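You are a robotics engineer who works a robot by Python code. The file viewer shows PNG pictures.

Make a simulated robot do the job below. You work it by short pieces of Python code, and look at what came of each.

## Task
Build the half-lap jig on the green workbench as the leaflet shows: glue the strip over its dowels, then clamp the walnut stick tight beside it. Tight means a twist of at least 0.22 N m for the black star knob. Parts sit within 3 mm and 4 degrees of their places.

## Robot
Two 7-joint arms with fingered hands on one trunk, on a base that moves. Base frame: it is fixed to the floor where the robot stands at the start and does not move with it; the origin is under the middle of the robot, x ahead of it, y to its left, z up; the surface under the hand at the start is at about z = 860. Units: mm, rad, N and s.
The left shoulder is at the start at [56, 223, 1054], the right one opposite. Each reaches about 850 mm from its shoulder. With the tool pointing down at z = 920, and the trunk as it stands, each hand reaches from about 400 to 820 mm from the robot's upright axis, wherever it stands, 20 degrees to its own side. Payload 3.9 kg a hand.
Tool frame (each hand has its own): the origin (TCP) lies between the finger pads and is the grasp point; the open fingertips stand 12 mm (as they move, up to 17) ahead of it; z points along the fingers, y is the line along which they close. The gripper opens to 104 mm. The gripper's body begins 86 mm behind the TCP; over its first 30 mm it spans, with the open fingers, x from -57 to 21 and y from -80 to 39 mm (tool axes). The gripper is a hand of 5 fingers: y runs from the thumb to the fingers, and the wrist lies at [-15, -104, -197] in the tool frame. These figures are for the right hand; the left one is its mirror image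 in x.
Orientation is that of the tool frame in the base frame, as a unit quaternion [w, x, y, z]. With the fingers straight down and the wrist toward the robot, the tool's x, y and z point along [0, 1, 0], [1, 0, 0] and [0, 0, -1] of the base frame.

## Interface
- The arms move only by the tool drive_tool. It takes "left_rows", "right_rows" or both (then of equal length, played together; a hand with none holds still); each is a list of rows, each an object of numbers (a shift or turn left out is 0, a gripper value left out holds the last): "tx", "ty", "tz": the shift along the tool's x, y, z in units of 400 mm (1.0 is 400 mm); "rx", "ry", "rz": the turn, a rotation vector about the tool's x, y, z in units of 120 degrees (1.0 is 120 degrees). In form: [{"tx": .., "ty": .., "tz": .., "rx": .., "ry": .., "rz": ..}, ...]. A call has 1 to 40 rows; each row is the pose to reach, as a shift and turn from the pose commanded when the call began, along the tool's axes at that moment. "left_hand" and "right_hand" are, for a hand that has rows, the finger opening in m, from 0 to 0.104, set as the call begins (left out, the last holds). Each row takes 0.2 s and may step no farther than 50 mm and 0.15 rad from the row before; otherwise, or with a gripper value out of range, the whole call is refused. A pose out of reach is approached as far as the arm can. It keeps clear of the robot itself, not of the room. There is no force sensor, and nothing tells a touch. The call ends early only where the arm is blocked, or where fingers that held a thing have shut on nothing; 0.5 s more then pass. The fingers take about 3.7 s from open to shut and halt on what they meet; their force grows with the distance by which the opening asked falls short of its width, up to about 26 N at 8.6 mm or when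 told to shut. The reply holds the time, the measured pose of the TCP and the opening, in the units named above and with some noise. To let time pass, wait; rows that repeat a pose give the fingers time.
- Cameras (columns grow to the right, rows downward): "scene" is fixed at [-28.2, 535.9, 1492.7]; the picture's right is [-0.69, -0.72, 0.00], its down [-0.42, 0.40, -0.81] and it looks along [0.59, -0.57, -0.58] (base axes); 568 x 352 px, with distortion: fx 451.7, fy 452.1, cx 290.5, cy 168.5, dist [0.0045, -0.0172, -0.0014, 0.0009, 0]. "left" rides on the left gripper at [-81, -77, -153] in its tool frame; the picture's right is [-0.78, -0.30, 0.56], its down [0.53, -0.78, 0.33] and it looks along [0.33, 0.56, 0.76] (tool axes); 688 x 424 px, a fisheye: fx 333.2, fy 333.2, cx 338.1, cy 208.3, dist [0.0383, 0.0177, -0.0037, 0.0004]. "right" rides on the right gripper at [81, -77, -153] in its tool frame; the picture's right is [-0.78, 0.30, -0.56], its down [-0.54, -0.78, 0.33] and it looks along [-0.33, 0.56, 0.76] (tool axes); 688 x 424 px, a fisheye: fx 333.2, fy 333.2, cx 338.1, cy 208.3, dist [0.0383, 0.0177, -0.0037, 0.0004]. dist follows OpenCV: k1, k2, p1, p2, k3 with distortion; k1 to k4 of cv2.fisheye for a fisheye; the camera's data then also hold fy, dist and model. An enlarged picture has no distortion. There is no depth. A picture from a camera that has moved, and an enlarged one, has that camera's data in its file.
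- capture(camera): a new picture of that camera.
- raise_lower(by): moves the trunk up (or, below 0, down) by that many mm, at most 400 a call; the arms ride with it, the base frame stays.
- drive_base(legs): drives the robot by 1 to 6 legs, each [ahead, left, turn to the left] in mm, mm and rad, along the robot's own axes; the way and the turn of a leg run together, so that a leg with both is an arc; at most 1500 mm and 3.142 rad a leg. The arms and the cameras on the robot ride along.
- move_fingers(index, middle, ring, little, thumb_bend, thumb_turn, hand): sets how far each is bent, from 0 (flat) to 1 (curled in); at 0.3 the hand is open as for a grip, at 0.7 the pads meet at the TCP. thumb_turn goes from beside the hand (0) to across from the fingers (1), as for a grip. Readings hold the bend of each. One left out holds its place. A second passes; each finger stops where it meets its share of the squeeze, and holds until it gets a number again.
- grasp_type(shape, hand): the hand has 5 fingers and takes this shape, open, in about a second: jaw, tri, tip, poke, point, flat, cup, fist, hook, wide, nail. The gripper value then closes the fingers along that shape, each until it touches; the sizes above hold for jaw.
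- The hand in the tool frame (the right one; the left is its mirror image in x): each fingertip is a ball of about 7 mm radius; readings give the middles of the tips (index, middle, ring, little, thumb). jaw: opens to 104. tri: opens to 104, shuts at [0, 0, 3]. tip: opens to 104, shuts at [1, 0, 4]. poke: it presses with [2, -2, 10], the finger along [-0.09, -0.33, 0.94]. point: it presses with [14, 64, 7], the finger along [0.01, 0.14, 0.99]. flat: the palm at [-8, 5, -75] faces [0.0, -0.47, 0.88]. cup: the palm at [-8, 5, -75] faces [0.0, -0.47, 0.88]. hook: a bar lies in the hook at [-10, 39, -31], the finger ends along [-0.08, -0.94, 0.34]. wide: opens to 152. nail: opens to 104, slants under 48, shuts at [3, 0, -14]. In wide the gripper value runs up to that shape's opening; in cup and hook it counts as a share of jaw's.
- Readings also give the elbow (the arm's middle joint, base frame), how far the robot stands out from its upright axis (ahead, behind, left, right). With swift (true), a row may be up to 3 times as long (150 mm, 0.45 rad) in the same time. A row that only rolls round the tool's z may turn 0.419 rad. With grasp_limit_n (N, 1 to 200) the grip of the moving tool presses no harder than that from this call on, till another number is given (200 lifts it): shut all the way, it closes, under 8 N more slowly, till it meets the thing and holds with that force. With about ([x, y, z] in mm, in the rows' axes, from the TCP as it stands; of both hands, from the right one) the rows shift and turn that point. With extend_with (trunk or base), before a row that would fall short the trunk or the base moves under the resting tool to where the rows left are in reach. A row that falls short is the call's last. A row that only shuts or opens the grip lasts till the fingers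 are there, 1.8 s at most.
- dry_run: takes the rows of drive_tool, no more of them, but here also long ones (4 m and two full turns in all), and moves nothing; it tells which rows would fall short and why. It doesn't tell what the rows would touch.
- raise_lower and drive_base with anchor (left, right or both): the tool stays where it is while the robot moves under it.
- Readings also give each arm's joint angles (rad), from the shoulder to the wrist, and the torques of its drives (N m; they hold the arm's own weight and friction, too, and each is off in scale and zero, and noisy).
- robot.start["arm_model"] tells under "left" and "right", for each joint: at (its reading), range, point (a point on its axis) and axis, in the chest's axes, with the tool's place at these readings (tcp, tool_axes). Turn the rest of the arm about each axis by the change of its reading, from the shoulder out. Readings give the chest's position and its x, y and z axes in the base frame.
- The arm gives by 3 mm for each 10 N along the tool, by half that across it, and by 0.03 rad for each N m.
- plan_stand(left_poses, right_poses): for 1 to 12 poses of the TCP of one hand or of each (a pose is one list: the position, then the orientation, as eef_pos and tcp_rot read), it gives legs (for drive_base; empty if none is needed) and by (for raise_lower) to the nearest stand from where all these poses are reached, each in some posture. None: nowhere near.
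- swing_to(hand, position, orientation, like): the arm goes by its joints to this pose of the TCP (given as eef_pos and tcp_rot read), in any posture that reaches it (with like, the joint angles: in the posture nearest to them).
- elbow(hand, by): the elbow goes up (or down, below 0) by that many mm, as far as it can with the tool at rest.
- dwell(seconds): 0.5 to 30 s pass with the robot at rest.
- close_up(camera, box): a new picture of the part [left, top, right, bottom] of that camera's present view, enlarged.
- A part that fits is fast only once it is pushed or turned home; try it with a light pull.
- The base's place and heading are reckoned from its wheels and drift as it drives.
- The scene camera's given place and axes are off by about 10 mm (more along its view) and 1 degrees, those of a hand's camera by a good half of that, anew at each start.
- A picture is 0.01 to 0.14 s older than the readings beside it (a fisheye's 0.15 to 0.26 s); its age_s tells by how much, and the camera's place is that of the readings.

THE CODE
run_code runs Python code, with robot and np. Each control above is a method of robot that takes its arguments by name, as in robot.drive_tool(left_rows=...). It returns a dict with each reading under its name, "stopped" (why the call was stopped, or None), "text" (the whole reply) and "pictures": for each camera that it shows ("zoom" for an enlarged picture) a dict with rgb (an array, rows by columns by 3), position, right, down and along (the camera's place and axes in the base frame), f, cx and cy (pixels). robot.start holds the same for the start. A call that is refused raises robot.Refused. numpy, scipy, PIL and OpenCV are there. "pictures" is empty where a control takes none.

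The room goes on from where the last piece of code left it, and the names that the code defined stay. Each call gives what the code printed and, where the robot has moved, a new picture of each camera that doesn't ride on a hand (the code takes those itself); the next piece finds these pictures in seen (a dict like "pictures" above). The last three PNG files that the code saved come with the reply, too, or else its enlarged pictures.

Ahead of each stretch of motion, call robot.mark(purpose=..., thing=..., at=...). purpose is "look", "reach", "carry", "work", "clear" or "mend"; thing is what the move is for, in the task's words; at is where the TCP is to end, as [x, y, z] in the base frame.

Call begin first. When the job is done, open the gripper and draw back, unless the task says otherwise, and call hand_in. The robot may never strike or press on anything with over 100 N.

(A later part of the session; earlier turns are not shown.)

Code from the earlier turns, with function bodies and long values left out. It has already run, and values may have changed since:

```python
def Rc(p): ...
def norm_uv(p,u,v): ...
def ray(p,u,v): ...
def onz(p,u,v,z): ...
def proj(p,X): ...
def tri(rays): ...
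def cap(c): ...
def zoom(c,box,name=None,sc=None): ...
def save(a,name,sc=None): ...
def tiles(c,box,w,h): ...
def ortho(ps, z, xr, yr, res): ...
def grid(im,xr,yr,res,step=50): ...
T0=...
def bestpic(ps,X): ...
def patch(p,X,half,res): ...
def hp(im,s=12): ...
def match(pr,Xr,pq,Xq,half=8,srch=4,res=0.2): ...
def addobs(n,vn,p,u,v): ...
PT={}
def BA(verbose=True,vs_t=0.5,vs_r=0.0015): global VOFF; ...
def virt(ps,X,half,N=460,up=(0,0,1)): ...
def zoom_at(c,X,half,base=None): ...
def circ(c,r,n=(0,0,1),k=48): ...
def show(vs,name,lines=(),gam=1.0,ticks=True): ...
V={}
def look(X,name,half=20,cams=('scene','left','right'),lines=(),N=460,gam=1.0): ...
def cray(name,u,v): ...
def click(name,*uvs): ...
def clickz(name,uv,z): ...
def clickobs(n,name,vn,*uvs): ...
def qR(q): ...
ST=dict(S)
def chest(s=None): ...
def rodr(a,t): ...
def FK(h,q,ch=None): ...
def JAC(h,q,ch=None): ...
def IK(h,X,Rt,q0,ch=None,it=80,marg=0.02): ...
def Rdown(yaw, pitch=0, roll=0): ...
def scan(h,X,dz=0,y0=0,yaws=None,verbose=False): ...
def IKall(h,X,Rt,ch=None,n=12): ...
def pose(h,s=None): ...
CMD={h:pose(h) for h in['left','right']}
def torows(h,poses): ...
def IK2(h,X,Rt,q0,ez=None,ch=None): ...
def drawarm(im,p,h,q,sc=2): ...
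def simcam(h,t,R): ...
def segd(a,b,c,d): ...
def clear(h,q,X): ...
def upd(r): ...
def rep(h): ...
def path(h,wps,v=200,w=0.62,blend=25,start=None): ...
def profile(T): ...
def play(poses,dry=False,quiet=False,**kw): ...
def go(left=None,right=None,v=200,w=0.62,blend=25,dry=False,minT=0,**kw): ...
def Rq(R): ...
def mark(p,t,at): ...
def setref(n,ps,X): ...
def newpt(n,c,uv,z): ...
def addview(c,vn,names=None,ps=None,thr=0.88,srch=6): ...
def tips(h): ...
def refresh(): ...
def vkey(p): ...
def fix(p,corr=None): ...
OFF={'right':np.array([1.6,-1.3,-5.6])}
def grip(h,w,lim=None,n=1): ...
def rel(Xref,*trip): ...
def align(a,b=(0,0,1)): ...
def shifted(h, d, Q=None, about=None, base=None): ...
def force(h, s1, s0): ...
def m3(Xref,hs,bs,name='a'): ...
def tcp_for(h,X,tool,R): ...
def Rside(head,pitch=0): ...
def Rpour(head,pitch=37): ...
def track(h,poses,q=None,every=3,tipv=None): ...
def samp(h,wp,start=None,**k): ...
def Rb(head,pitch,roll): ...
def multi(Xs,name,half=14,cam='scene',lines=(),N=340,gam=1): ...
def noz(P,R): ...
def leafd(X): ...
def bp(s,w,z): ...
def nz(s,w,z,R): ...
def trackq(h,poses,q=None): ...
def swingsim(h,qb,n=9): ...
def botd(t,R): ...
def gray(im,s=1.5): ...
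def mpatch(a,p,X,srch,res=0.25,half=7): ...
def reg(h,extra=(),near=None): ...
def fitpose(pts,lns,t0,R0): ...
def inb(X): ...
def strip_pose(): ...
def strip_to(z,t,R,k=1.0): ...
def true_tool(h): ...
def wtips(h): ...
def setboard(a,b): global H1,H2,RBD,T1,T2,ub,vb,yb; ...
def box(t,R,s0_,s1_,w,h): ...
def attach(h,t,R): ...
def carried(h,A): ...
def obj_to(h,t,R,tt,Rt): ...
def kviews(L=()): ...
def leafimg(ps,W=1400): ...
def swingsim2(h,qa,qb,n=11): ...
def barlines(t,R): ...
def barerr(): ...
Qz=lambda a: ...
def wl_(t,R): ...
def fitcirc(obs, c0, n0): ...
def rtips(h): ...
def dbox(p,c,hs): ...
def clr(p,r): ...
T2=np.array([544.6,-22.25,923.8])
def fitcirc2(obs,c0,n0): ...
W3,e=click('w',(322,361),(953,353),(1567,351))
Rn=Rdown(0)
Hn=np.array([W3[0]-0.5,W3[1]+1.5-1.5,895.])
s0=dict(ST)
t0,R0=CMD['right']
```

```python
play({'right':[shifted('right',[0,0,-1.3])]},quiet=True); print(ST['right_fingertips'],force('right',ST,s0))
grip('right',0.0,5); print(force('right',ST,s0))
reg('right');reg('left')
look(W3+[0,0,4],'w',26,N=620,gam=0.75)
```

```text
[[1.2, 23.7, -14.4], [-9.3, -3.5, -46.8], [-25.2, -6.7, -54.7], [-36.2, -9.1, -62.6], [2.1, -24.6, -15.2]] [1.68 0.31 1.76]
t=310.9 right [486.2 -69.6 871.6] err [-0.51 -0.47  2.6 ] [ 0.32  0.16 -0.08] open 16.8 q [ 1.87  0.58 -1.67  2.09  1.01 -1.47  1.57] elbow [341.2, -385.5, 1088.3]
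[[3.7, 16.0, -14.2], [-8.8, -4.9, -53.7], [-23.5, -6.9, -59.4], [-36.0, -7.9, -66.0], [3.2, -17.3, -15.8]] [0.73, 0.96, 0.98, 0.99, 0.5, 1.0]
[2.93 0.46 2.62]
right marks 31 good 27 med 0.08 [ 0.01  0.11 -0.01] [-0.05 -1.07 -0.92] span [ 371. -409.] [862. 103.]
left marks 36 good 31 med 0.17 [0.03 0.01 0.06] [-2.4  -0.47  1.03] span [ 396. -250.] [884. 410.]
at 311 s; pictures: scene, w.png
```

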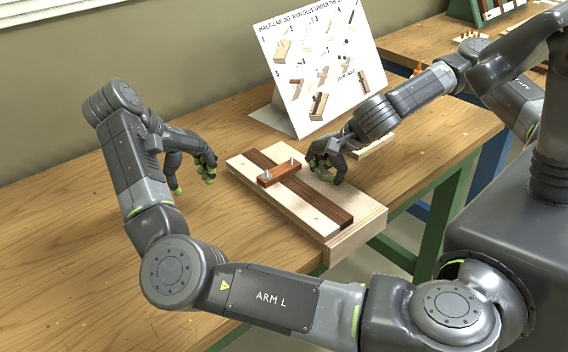

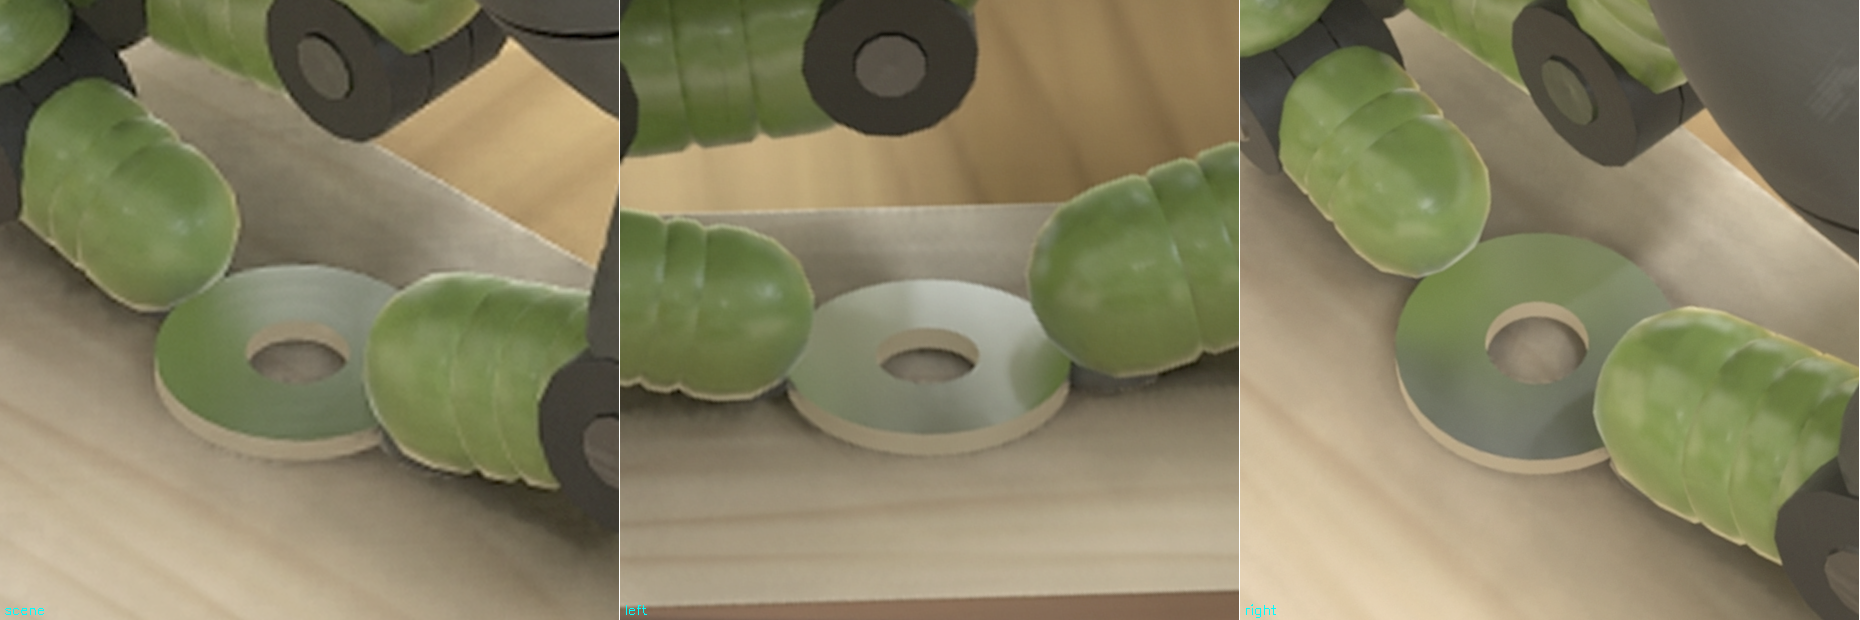

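```python
Wc,e=click('w',(297,352),(928,354),(1537,342)); print(Wc-W3,e); AW=attach('right',Wc,np.eye(3))
t0,R0=CMD['right']
mark('carry','washer',[544,-23,909])
play({'right':[(t0+[0,0,7],R0),(t0+[0,0,14],R0)]}); print(ST['right_fingertips'])
reg('right');reg('left'); Wc,RW=carried('right',AW); print(Wc-W3)
look(Wc,'w',26,lines=wl_(Wc,RW),N=620,gam=0.75)
```

```text
[0.31 1.28 0.34] [0.1558223082861925, 0.09387425477442363, 0.06814579223515214]
t=311.8 right [485.1 -69.8 882.4] err [-1.61 -0.67 -0.6 ] [-0.    0.32 -0.  ] open 16.2 q [ 1.89  0.58 -1.65  2.09  1.05 -1.49  1.55] elbow [339.7, -386.8, 1094.9]
[[3.6, 15.5, -12.9], [-8.7, -3.1, -57.0], [-24.9, -5.2, -64.4], [-37.2, -5.7, -68.6], [3.2, -17.3, -15.8]]
right marks 32 good 31 med 0.07 [0.1  0.09 0.09] [-1.71 -0.99 -1.49] span [ 371. -409.] [885. 103.]
left marks 34 good 30 med 0.15 [0.03 0.   0.07] [-2.38 -0.59  0.86] span [ 396. -250.] [884. 410.]
[-1.05  1.89 11.71]
at 312 s; pictures: scene, w.png
```

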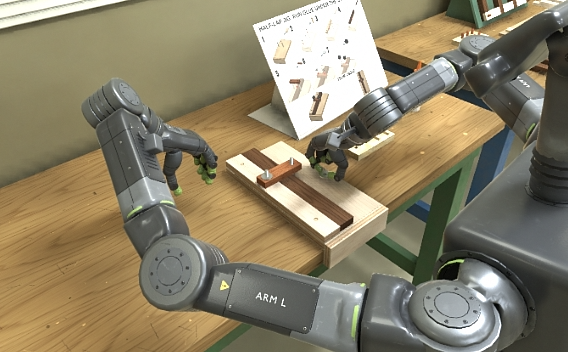

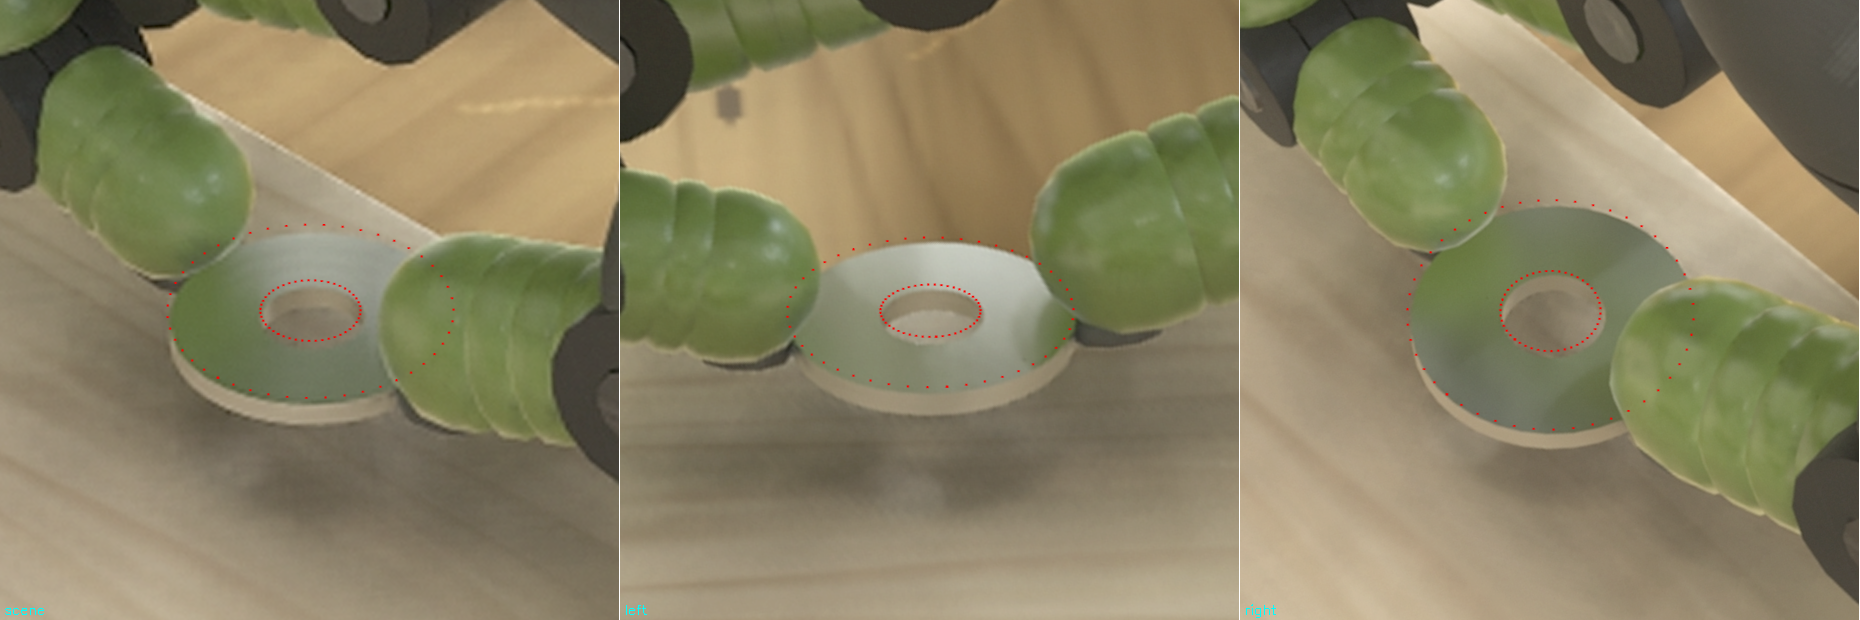

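```python
Wc,e=click('w',(313,315),(933,316),(1553,315)); AW=attach('right',Wc,np.eye(3))
t0,R0=CMD['right']; tgt=shifted('right',T2+[0,0,7.5]-Wc)
go(right=[(t0+[6,4,51],R0),(tgt[0]+[-5,-4,4],R0),tgt],v=85,blend=12); print(ST['right_fingertips'])
reg('right');reg('left'); Wc,RW=carried('right',AW); print(Wc-T2)
look(T2+[0,0,2],'w',22,lines=wl_(Wc,RW)+[T2],N=620,gam=0.8)
```

```text
t=314.1 right [544.3 -22.9 930.3] err [-0.78  1.23  0.73] [-0.08 -0.08 -0.  ] open 16.2 q [ 1.96  0.4  -1.61  1.77  1.15 -1.46  1.41] elbow [360.9, -331.6, 1122.3]
[[3.6, 15.5, -12.9], [-8.7, -3.1, -57.0], [-24.9, -5.2, -64.4], [-37.2, -5.7, -68.6], [3.2, -17.3, -15.8]]
right marks 54 good 51 med 0.09 [-0.43 -0.33 -0.06] [-0.43 -1.48  0.58] span [ 367. -494.] [892. 262.]
left marks 34 good 31 med 0.15 [ 0.07  0.04 -0.08] [-0.69  0.    2.3 ] span [ 396. -230.] [884. 410.]
[1.14 1.02 7.37]
at 314 s; pictures: scene, w.png
```

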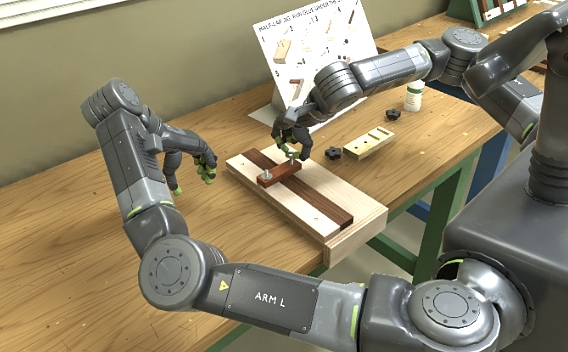

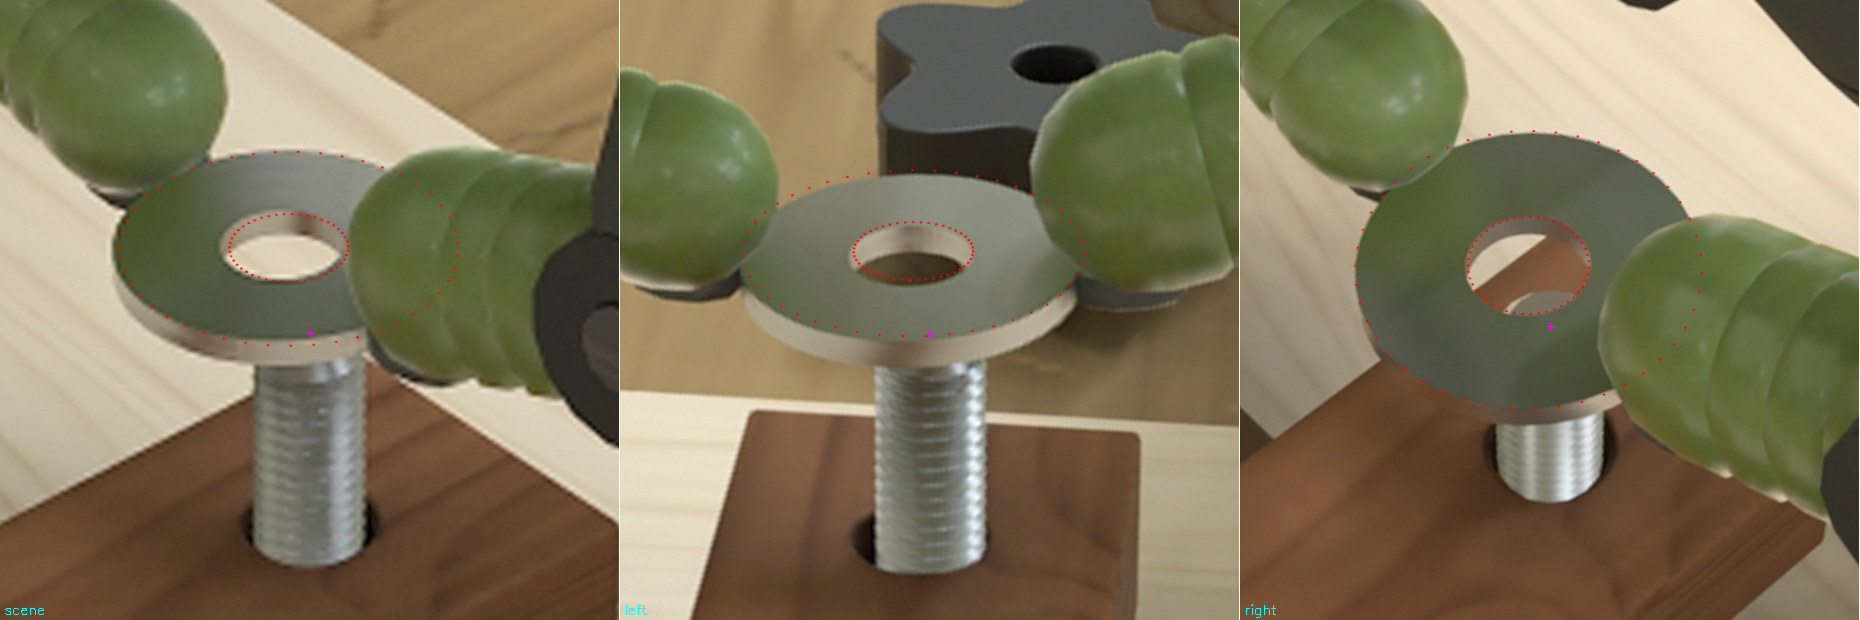

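```python
Wc,e=click('w',(283,245),(911,254),(1528,266)); print(Wc-T2,e); AW=attach('right',Wc,np.eye(3))
d_=T2+[0,0,2.9]-Wc
play({'right':[shifted('right',d_*[1,1,.6]),shifted('right',d_),shifted('right',d_)]})
def chk(T,name='w',half=20):
    global Wc,RW
    reg('right');reg('left'); Wc,RW=carried('right',AW); print(Wc-T)
    look(T,name,half,lines=wl_(Wc,RW)+[T],N=600,gam=0.8)
chk(T2)
```

```text
[1.28 1.18 7.32] [0.26855770820234054, 0.14642345548685481, 0.2239736430192457]
t=314.7 right [543.4 -26.8 925.2] err [-0.4  -1.49  0.06] [-0.08 -0.24 -0.08] open 16.2 q [ 1.96  0.41 -1.61  1.79  1.13 -1.46  1.42] elbow [358.7, -333.6, 1119.4]
right marks 53 good 51 med 0.09 [-0.   -0.03  0.14] [-1.12 -2.65 -1.56] span [ 367. -494.] [892. 262.]
left marks 34 good 31 med 0.15 [ 0.05 -0.01 -0.06] [-0.74 -0.52  1.64] span [ 396. -230.] [884. 430.]
[0.17 0.21 5.56]
at 315 s; pictures: scene, w.png
```

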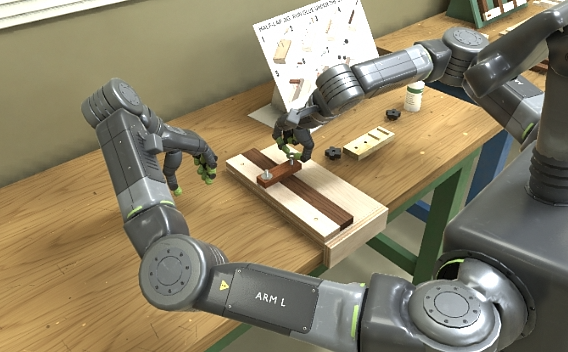

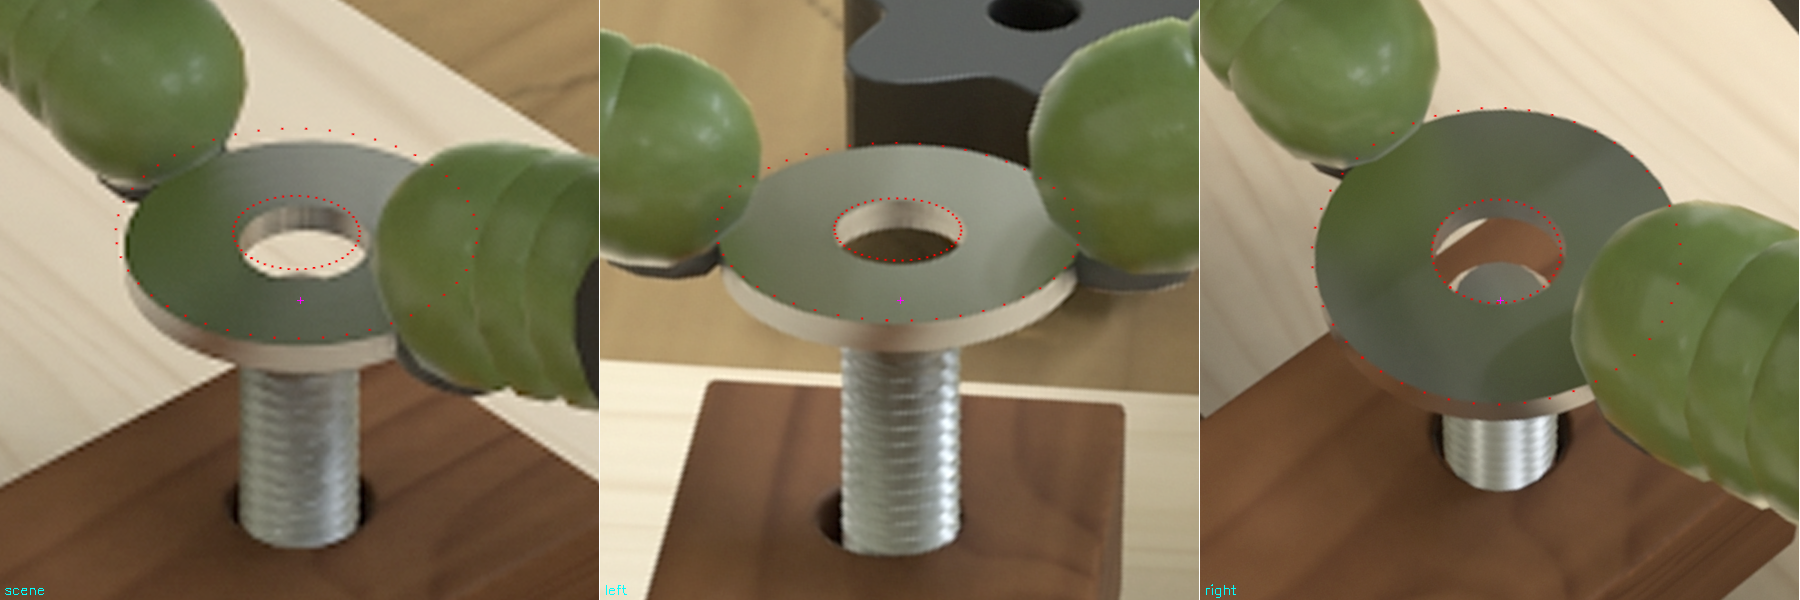

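```python
s0=dict(ST)
p_=shifted('right',[0,0.3,-1.2])
play({'right':[p_]*3}); print(force('right',ST,s0),ST['right_fingertips'])
chk(T2)
```

```text
t=315.4 right [543.8 -24.1 924. ] err [-0.    0.91  0.06] [-0.08 -0.24 -0.08] open 16.2 q [ 1.95  0.4  -1.61  1.79  1.13 -1.46  1.42] elbow [354.8, -331.4, 1120.1]
[ 0.46  0.2  -0.29] [[3.6, 15.5, -12.9], [-8.7, -3.1, -57.0], [-24.9, -5.2, -64.4], [-37.2, -5.7, -68.6], [3.2, -17.3, -15.8]]
right marks 52 good 49 med 0.09 [-0.   -0.09 -0.03] [ 0.02 -2.64 -1.04] span [ 367. -494.] [892. 262.]
left marks 33 good 31 med 0.15 [ 0.04  0.09 -0.13] [-1.46  1.21  0.95] span [ 396. -230.] [884. 430.]
[-0.2   0.03  2.96]
at 315 s; pictures: scene, w.png
```

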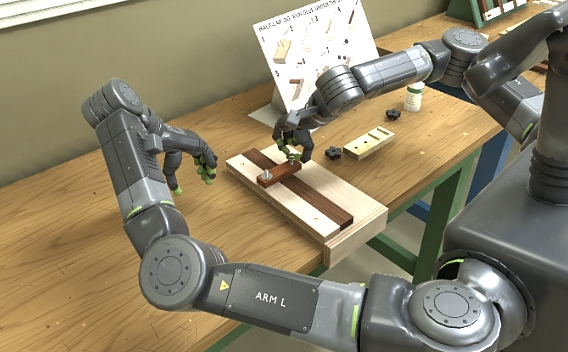

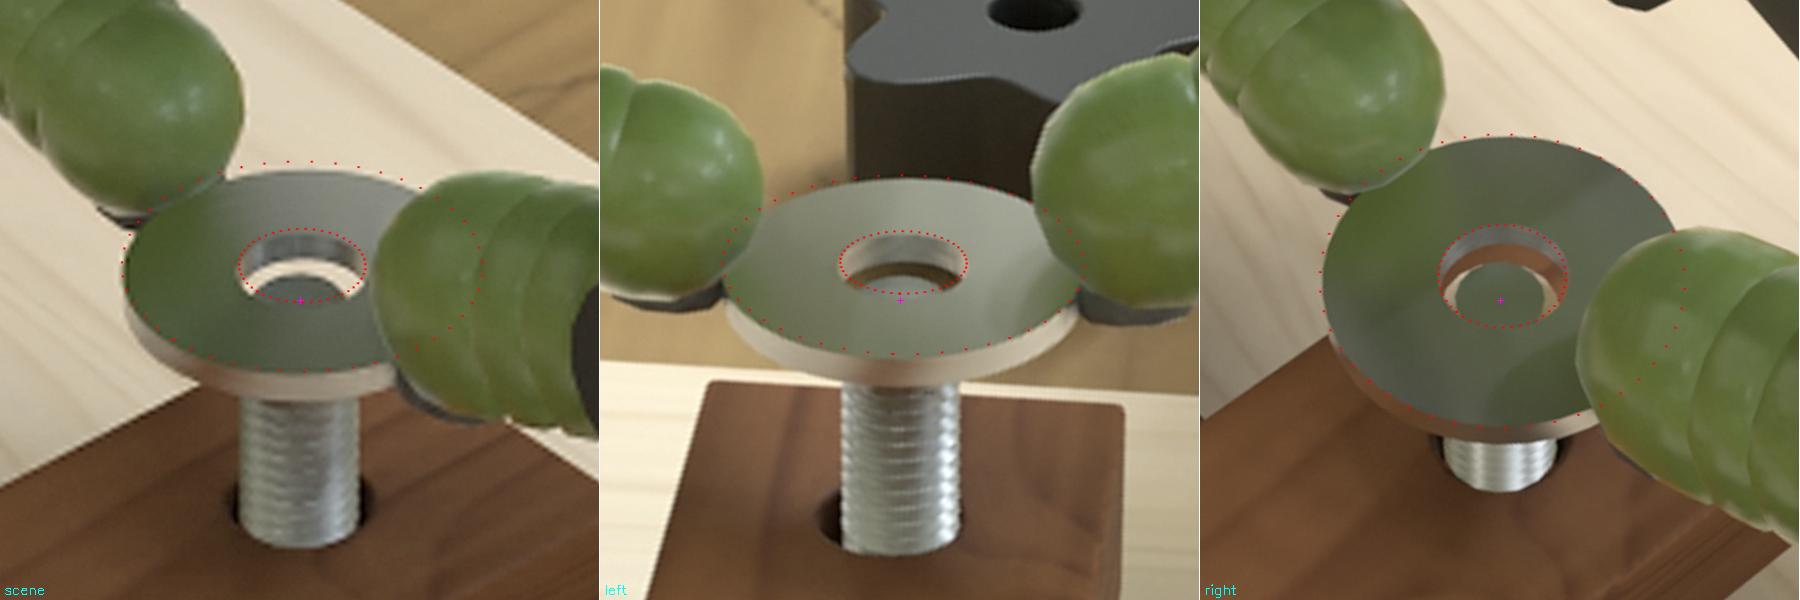

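```python
s0=dict(ST)
play({'right':[shifted('right',[0.1,0,-z]) for z in(1,2,3,3)]}); print(force('right',ST,s0),ST['right_fingertips'])
chk(T2)
```

```text
t=316.4 right [544.3 -25.  920.6] err [ 0.4   0.01 -0.34] [-0.08 -0.24 -0.  ] open 16.2 q [ 1.95  0.4  -1.62  1.79  1.13 -1.45  1.42] elbow [360.1, -334.4, 1119.2]
[-0.96 -0.29  0.46] [[3.6, 15.5, -12.9], [-8.7, -3.1, -57.0], [-24.9, -5.2, -64.4], [-37.2, -5.7, -68.6], [3.2, -17.3, -15.8]]
right marks 54 good 51 med 0.09 [-0.01 -0.01  0.14] [ 0.23 -0.8  -1.58] span [ 367. -494.] [892. 262.]
left marks 32 good 30 med 0.15 [ 0.04  0.09 -0.14] [-1.48  1.31  0.99] span [ 396. -230.] [884. 430.]
[0.44 0.03 0.4 ]
at 316 s; pictures: scene, w.png
```

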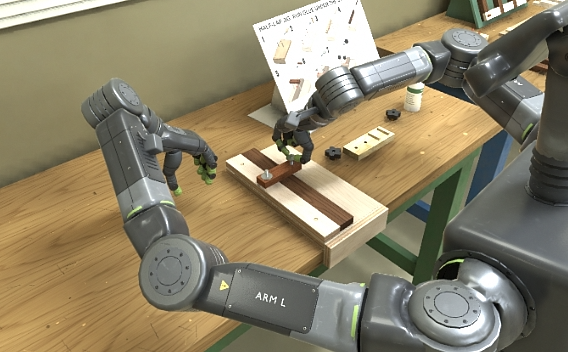

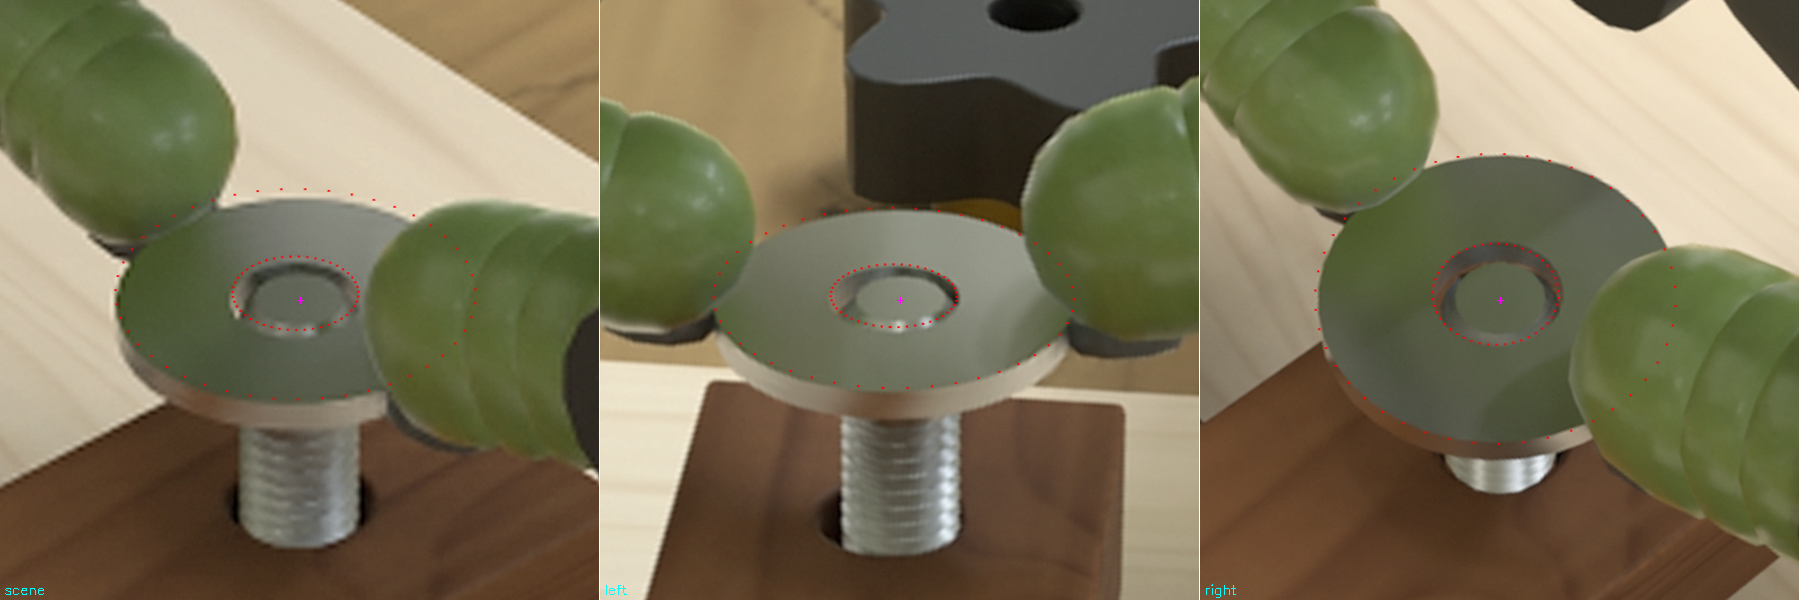

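```python
s0=dict(ST)
play({'right':[shifted('right',[-0.4,0,-z]) for z in(1.5,3.5,6,9,11.5,13)]}); print(force('right',ST,s0),ST['right_fingertips'])
chk(T2-[0,0,10],half=24)
```

```text
t=317.9 right [544.4 -24.8 908.3] err [0.9  0.21 0.36] [-0.08 -0.24 -0.  ] open 16.5 q [ 1.92  0.41 -1.63  1.8   1.1  -1.44  1.44] elbow [359.8, -335.7, 1111.5]
[ 0.86  1.46 -0.4 ] [[1.7, 15.5, -13.2], [-8.7, -3.1, -57.0], [-24.9, -5.2, -64.4], [-37.2, -5.7, -68.6], [3.2, -17.3, -15.8]]
right marks 49 good 47 med 0.09 [-0.01  0.03  0.04] [-0.4  -1.67 -1.18] span [ 367. -494.] [892. 262.]
left marks 31 good 29 med 0.17 [ 0.04  0.1  -0.13] [-1.69  1.26  1.16] span [ 396. -230.] [884. 430.]
[ 0.13 -0.47 -1.81]
at 318 s; pictures: scene, w.png
```

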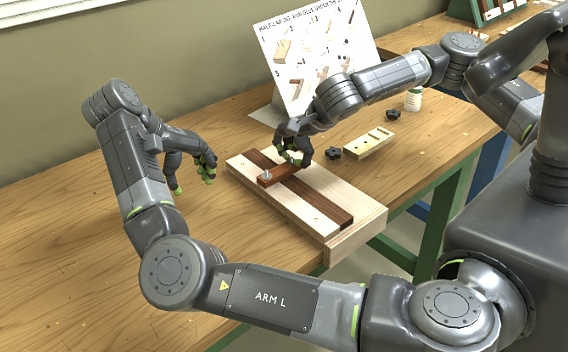

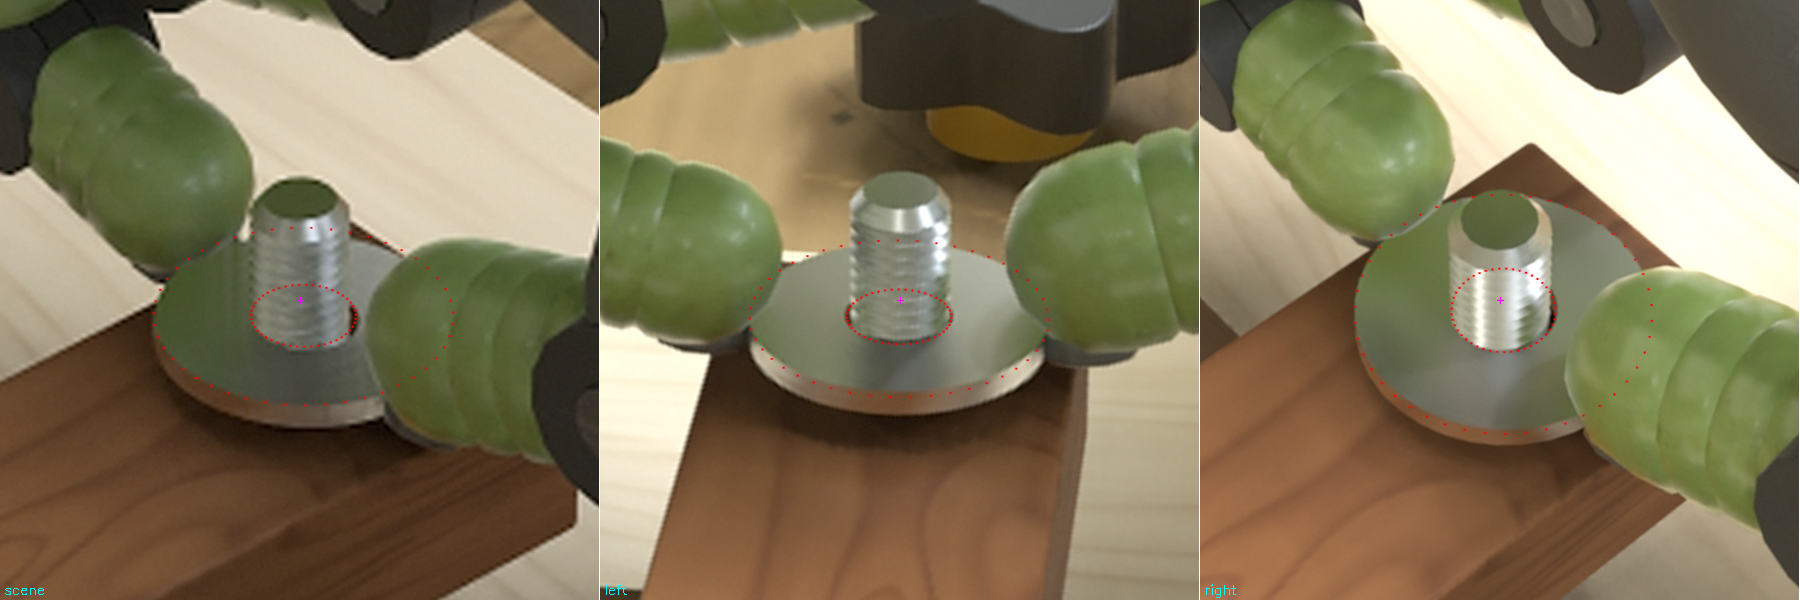

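```python
t0,R0=CMD['right']
mark('clear','washer',t0+[0,0,40])
play({'right':[(t0-[0,0,1],R0)]*2},right_hand=0.032,grasp_limit_n=10)
reg('right');reg('left')
look(T2-[0,0,12],'w',26,N=500,gam=0.8)
k1=PT['k1'];k2=PT['k2']
ims=[ortho([V['kn1'][2]['src']],875.9,(k1[0]-28,k1[0]+28),(k1[1]-28,k1[1]+28),0.1),ortho(T0['right'],875.9,(k1[0]-28,k1[0]+28),(k1[1]-28,k1[1]+28),0.1),ortho(T0['right'],875.9,(k2[0]-28,k2[0]+28),(k2[1]-28,k2[1]+28),0.1)]
save((255*(np.hstack([i[:560,:560] for i in ims])/255.)**0.55).astype(np.uint8),'k')
```

```text
t=319.5 right [543.7 -27.1 906.7] err [ 0.2  -2.09 -0.24] [-0.08 -0.24 -0.  ] open 31.4 q [ 1.92  0.41 -1.63  1.8   1.1  -1.44  1.44] elbow [362.2, -336.5, 1109.6]
right marks 47 good 44 med 0.09 [-0.01 -0.03  0.  ] [-1.21 -1.68 -0.47] span [ 367. -494.] [892. 262.]
left marks 32 good 28 med 0.18 [ 0.04  0.09 -0.13] [-1.5   1.26  0.98] span [ 396. -230.] [884. 430.]
at 320 s; pictures: scene, w.png, k.png
```

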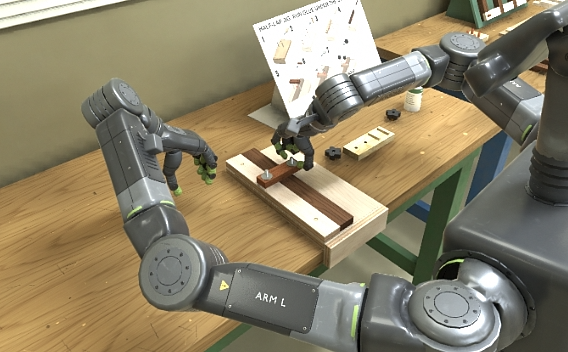

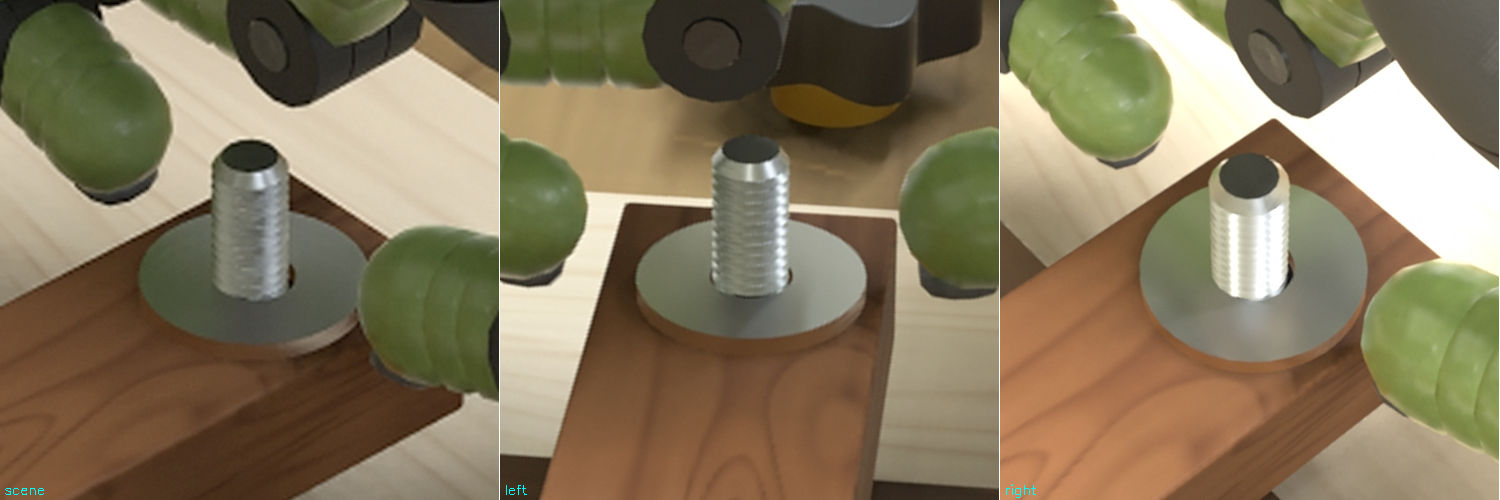

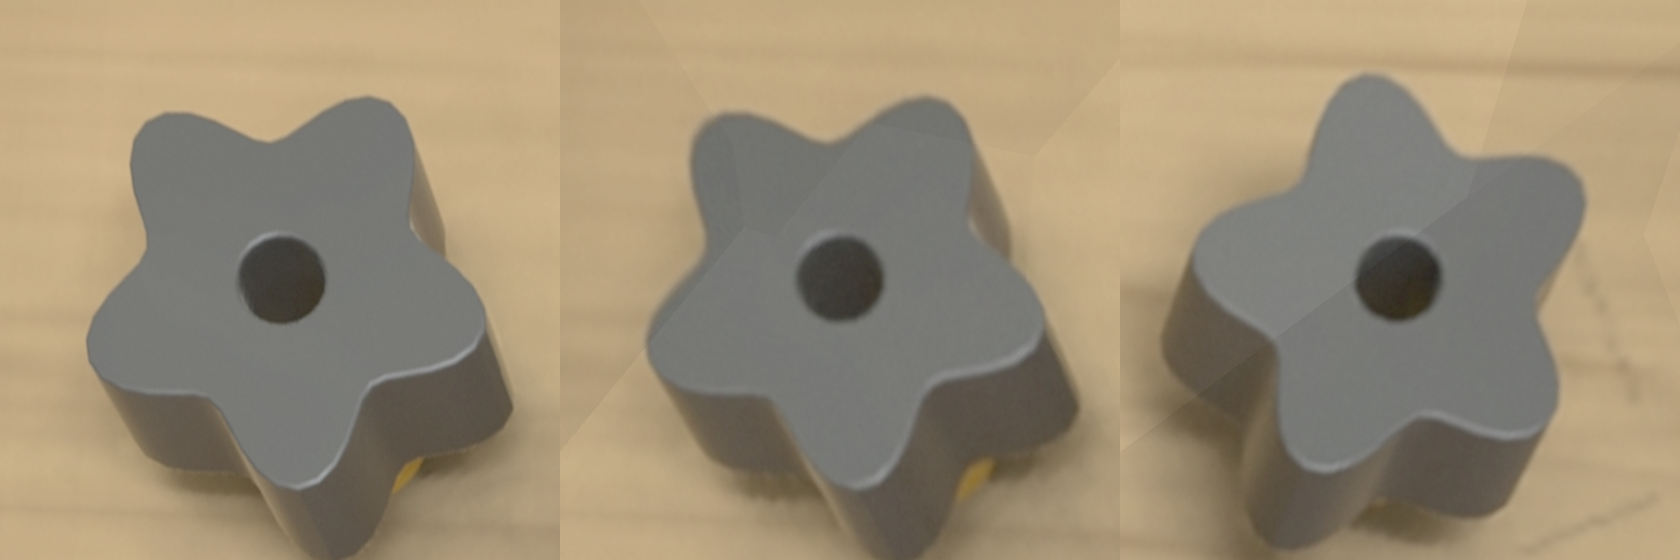

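```python
def star(t,R,a0=0,dz=0,k=100):
    th=np.linspace(0,2*np.pi,k); r=13.8+7.2*np.abs(np.cos(2.5*th))**1.4; a=th+np.radians(a0)
    return np.c_[r*np.cos(a),r*np.sin(a),np.full(k,dz)]@R.T+t
K1=np.array([540.15,-160.45,875.9]); K2=np.array([547.1,-416.0,875.9]); a1=40.6; a2=8.9
t0,R0=CMD['right']; OFF['right']=np.array([0.8,-1.0,-5.8])
Rk=Rdown(a1,-1); KT=np.array([0,-0.5,3.3])
Gk=tcp_for('right',K1-[0,0,6],KT,Rk); print(Gk)
mark('reach','star knob',Gk)
go(right=[(t0+[0,0,26],R0),(t0+[0,-14,42],Rdown(6))],blend=10)
upd(robot.grasp_type(shape='tri',hand='right'))
go(right=[(Gk+[0,15,55],Rk),(Gk+[0,0,20],Rk)],minT=2.0,right_hand=0.044,grasp_limit_n=10); print(ST['right_fingertips'])
reg('right');reg('left'); print(((rtips('right')-K1)@Qz(a1))[[0,1,4]],((wtips('right')-K1)@Qz(a1))[[0,1,4]])
look(K1+[0,0,4],'w',48,N=620,gam=0.75,lines=[star(K1,np.eye(3),a1)]+[x for x in rtips('right')])
```

```text
[ 539.69 -159.16  879.01]
t=320.7 right [544.1 -39.8 949.1] err [ 0.6  -0.79  0.16] [-0.23 -0.26  0.16] open 31.4 q [ 1.97  0.47 -1.56  1.8   1.19 -1.42  1.26] elbow [349.8, -353.6, 1121.7]
t=324.9 right [ 540.2 -160.7  899.9] err [ 0.51 -1.54  0.89] [-0.11  0.01 -0.14] open 43.5 q [ 1.81  0.92 -1.53  1.85  1.47 -1.01  0.28] elbow [269.2, -470.2, 1071.5]
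[[8.1, 28.6, 4.0], [-9.6, 28.5, 4.2], [-25.1, -7.2, -55.2], [-36.1, -8.2, -60.9], [0.0, -29.8, 3.6]]
right marks 61 good 57 med 0.08 [-0.    0.01  0.05] [-1.61  2.03 -1.27] span [ 381. -591.] [892. 163.]
left marks 36 good 33 med 0.15 [ 0.02  0.12 -0.08] [-2.4  -0.01  0.59] span [ 396. -251.] [884. 410.]
[[ 28.51   6.52  14.65]
 [ 28.37 -11.18  14.47]
 [-29.91  -1.43  14.12]] [[ 26.49   6.56  14.83]
 [ 26.33 -11.14  14.65]
 [-31.94  -1.35  14.28]]
at 325 s; pictures: scene, w.png
```

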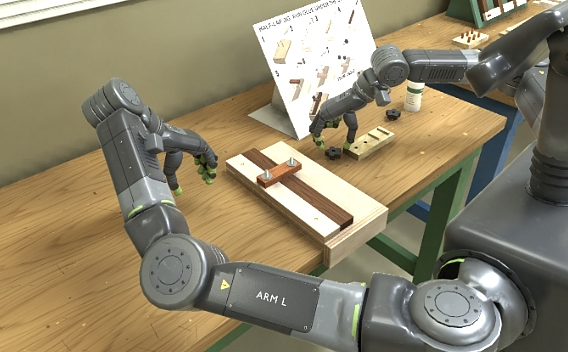

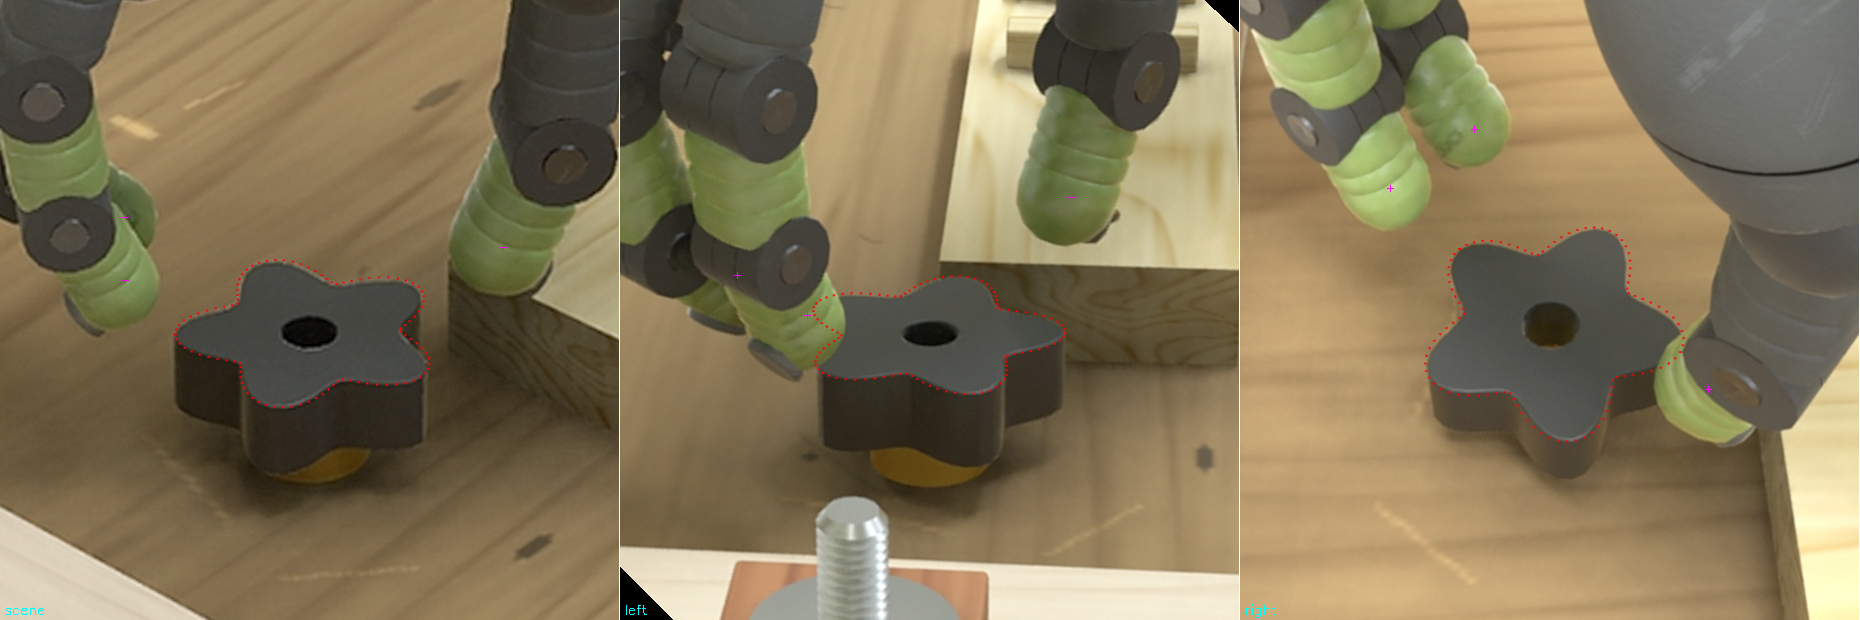

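```python
t0,R0=CMD['right']; d_=Qz(a1)@[0.3,1.5,0]
go(right=[(t0+d_+[0,0,-6],R0),(t0+d_+[0,0,-19.8],R0)],v=45,blend=3)
print(((rtips('right')-K1)@Qz(a1))[[0,1,4]])
grip('right',0.0,9)
reg('right');reg('left'); print(((rtips('right')-K1)@Qz(a1))[[0,1,4]],((wtips('right')-K1)@Qz(a1))[[0,1,4]])
look(K1+[0,0,-4],'w',38,N=620,gam=0.75,lines=[star(K1,np.eye(3),a1)])
```

```text
t=326.2 right [ 538.2 -157.5  880.2] err [-0.74  0.33  0.99] [-0.11  0.01 -0.14] open 43.5 q [ 1.77  0.92 -1.54  1.87  1.43 -0.98  0.29] elbow [271.9, -473.0, 1062.5]
[[ 29.08  10.25  -5.05]
 [ 28.94  -7.45  -5.23]
 [-29.34   2.3   -5.58]]
t=327.7 right [ 538.6 -157.   879.8] err [-0.34  0.83  0.59] [-0.11  0.01 -0.14] open 28.2 q [ 1.77  0.92 -1.54  1.86  1.43 -0.98  0.29] elbow [274.2, -472.3, 1061.2]
[[9.0, 19.0, 3.9], [-8.8, 21.3, 3.4], [-25.0, -7.0, -60.2], [-36.2, -6.8, -66.1], [-0.3, -21.2, 3.2]] [0.61, 0.6, 0.98, 1.0, 0.59, 1.0]
right marks 58 good 55 med 0.08 [ 0.11 -0.02  0.1 ] [-1.69 -0.56 -1.01] span [ 381. -591.] [892. 153.]
left marks 34 good 31 med 0.14 [ 0.03  0.11 -0.08] [-2.33  0.1   0.57] span [ 396. -230.] [884. 410.]
[[ 20.11  11.3   -5.51]
 [ 22.35  -6.51  -4.95]
 [-20.12   2.1   -5.44]] [[ 20.5   12.98  -4.63]
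 [ 22.74  -4.82  -4.09]
 [-19.73   3.79  -4.65]]
at 328 s; pictures: scene, w.png
```

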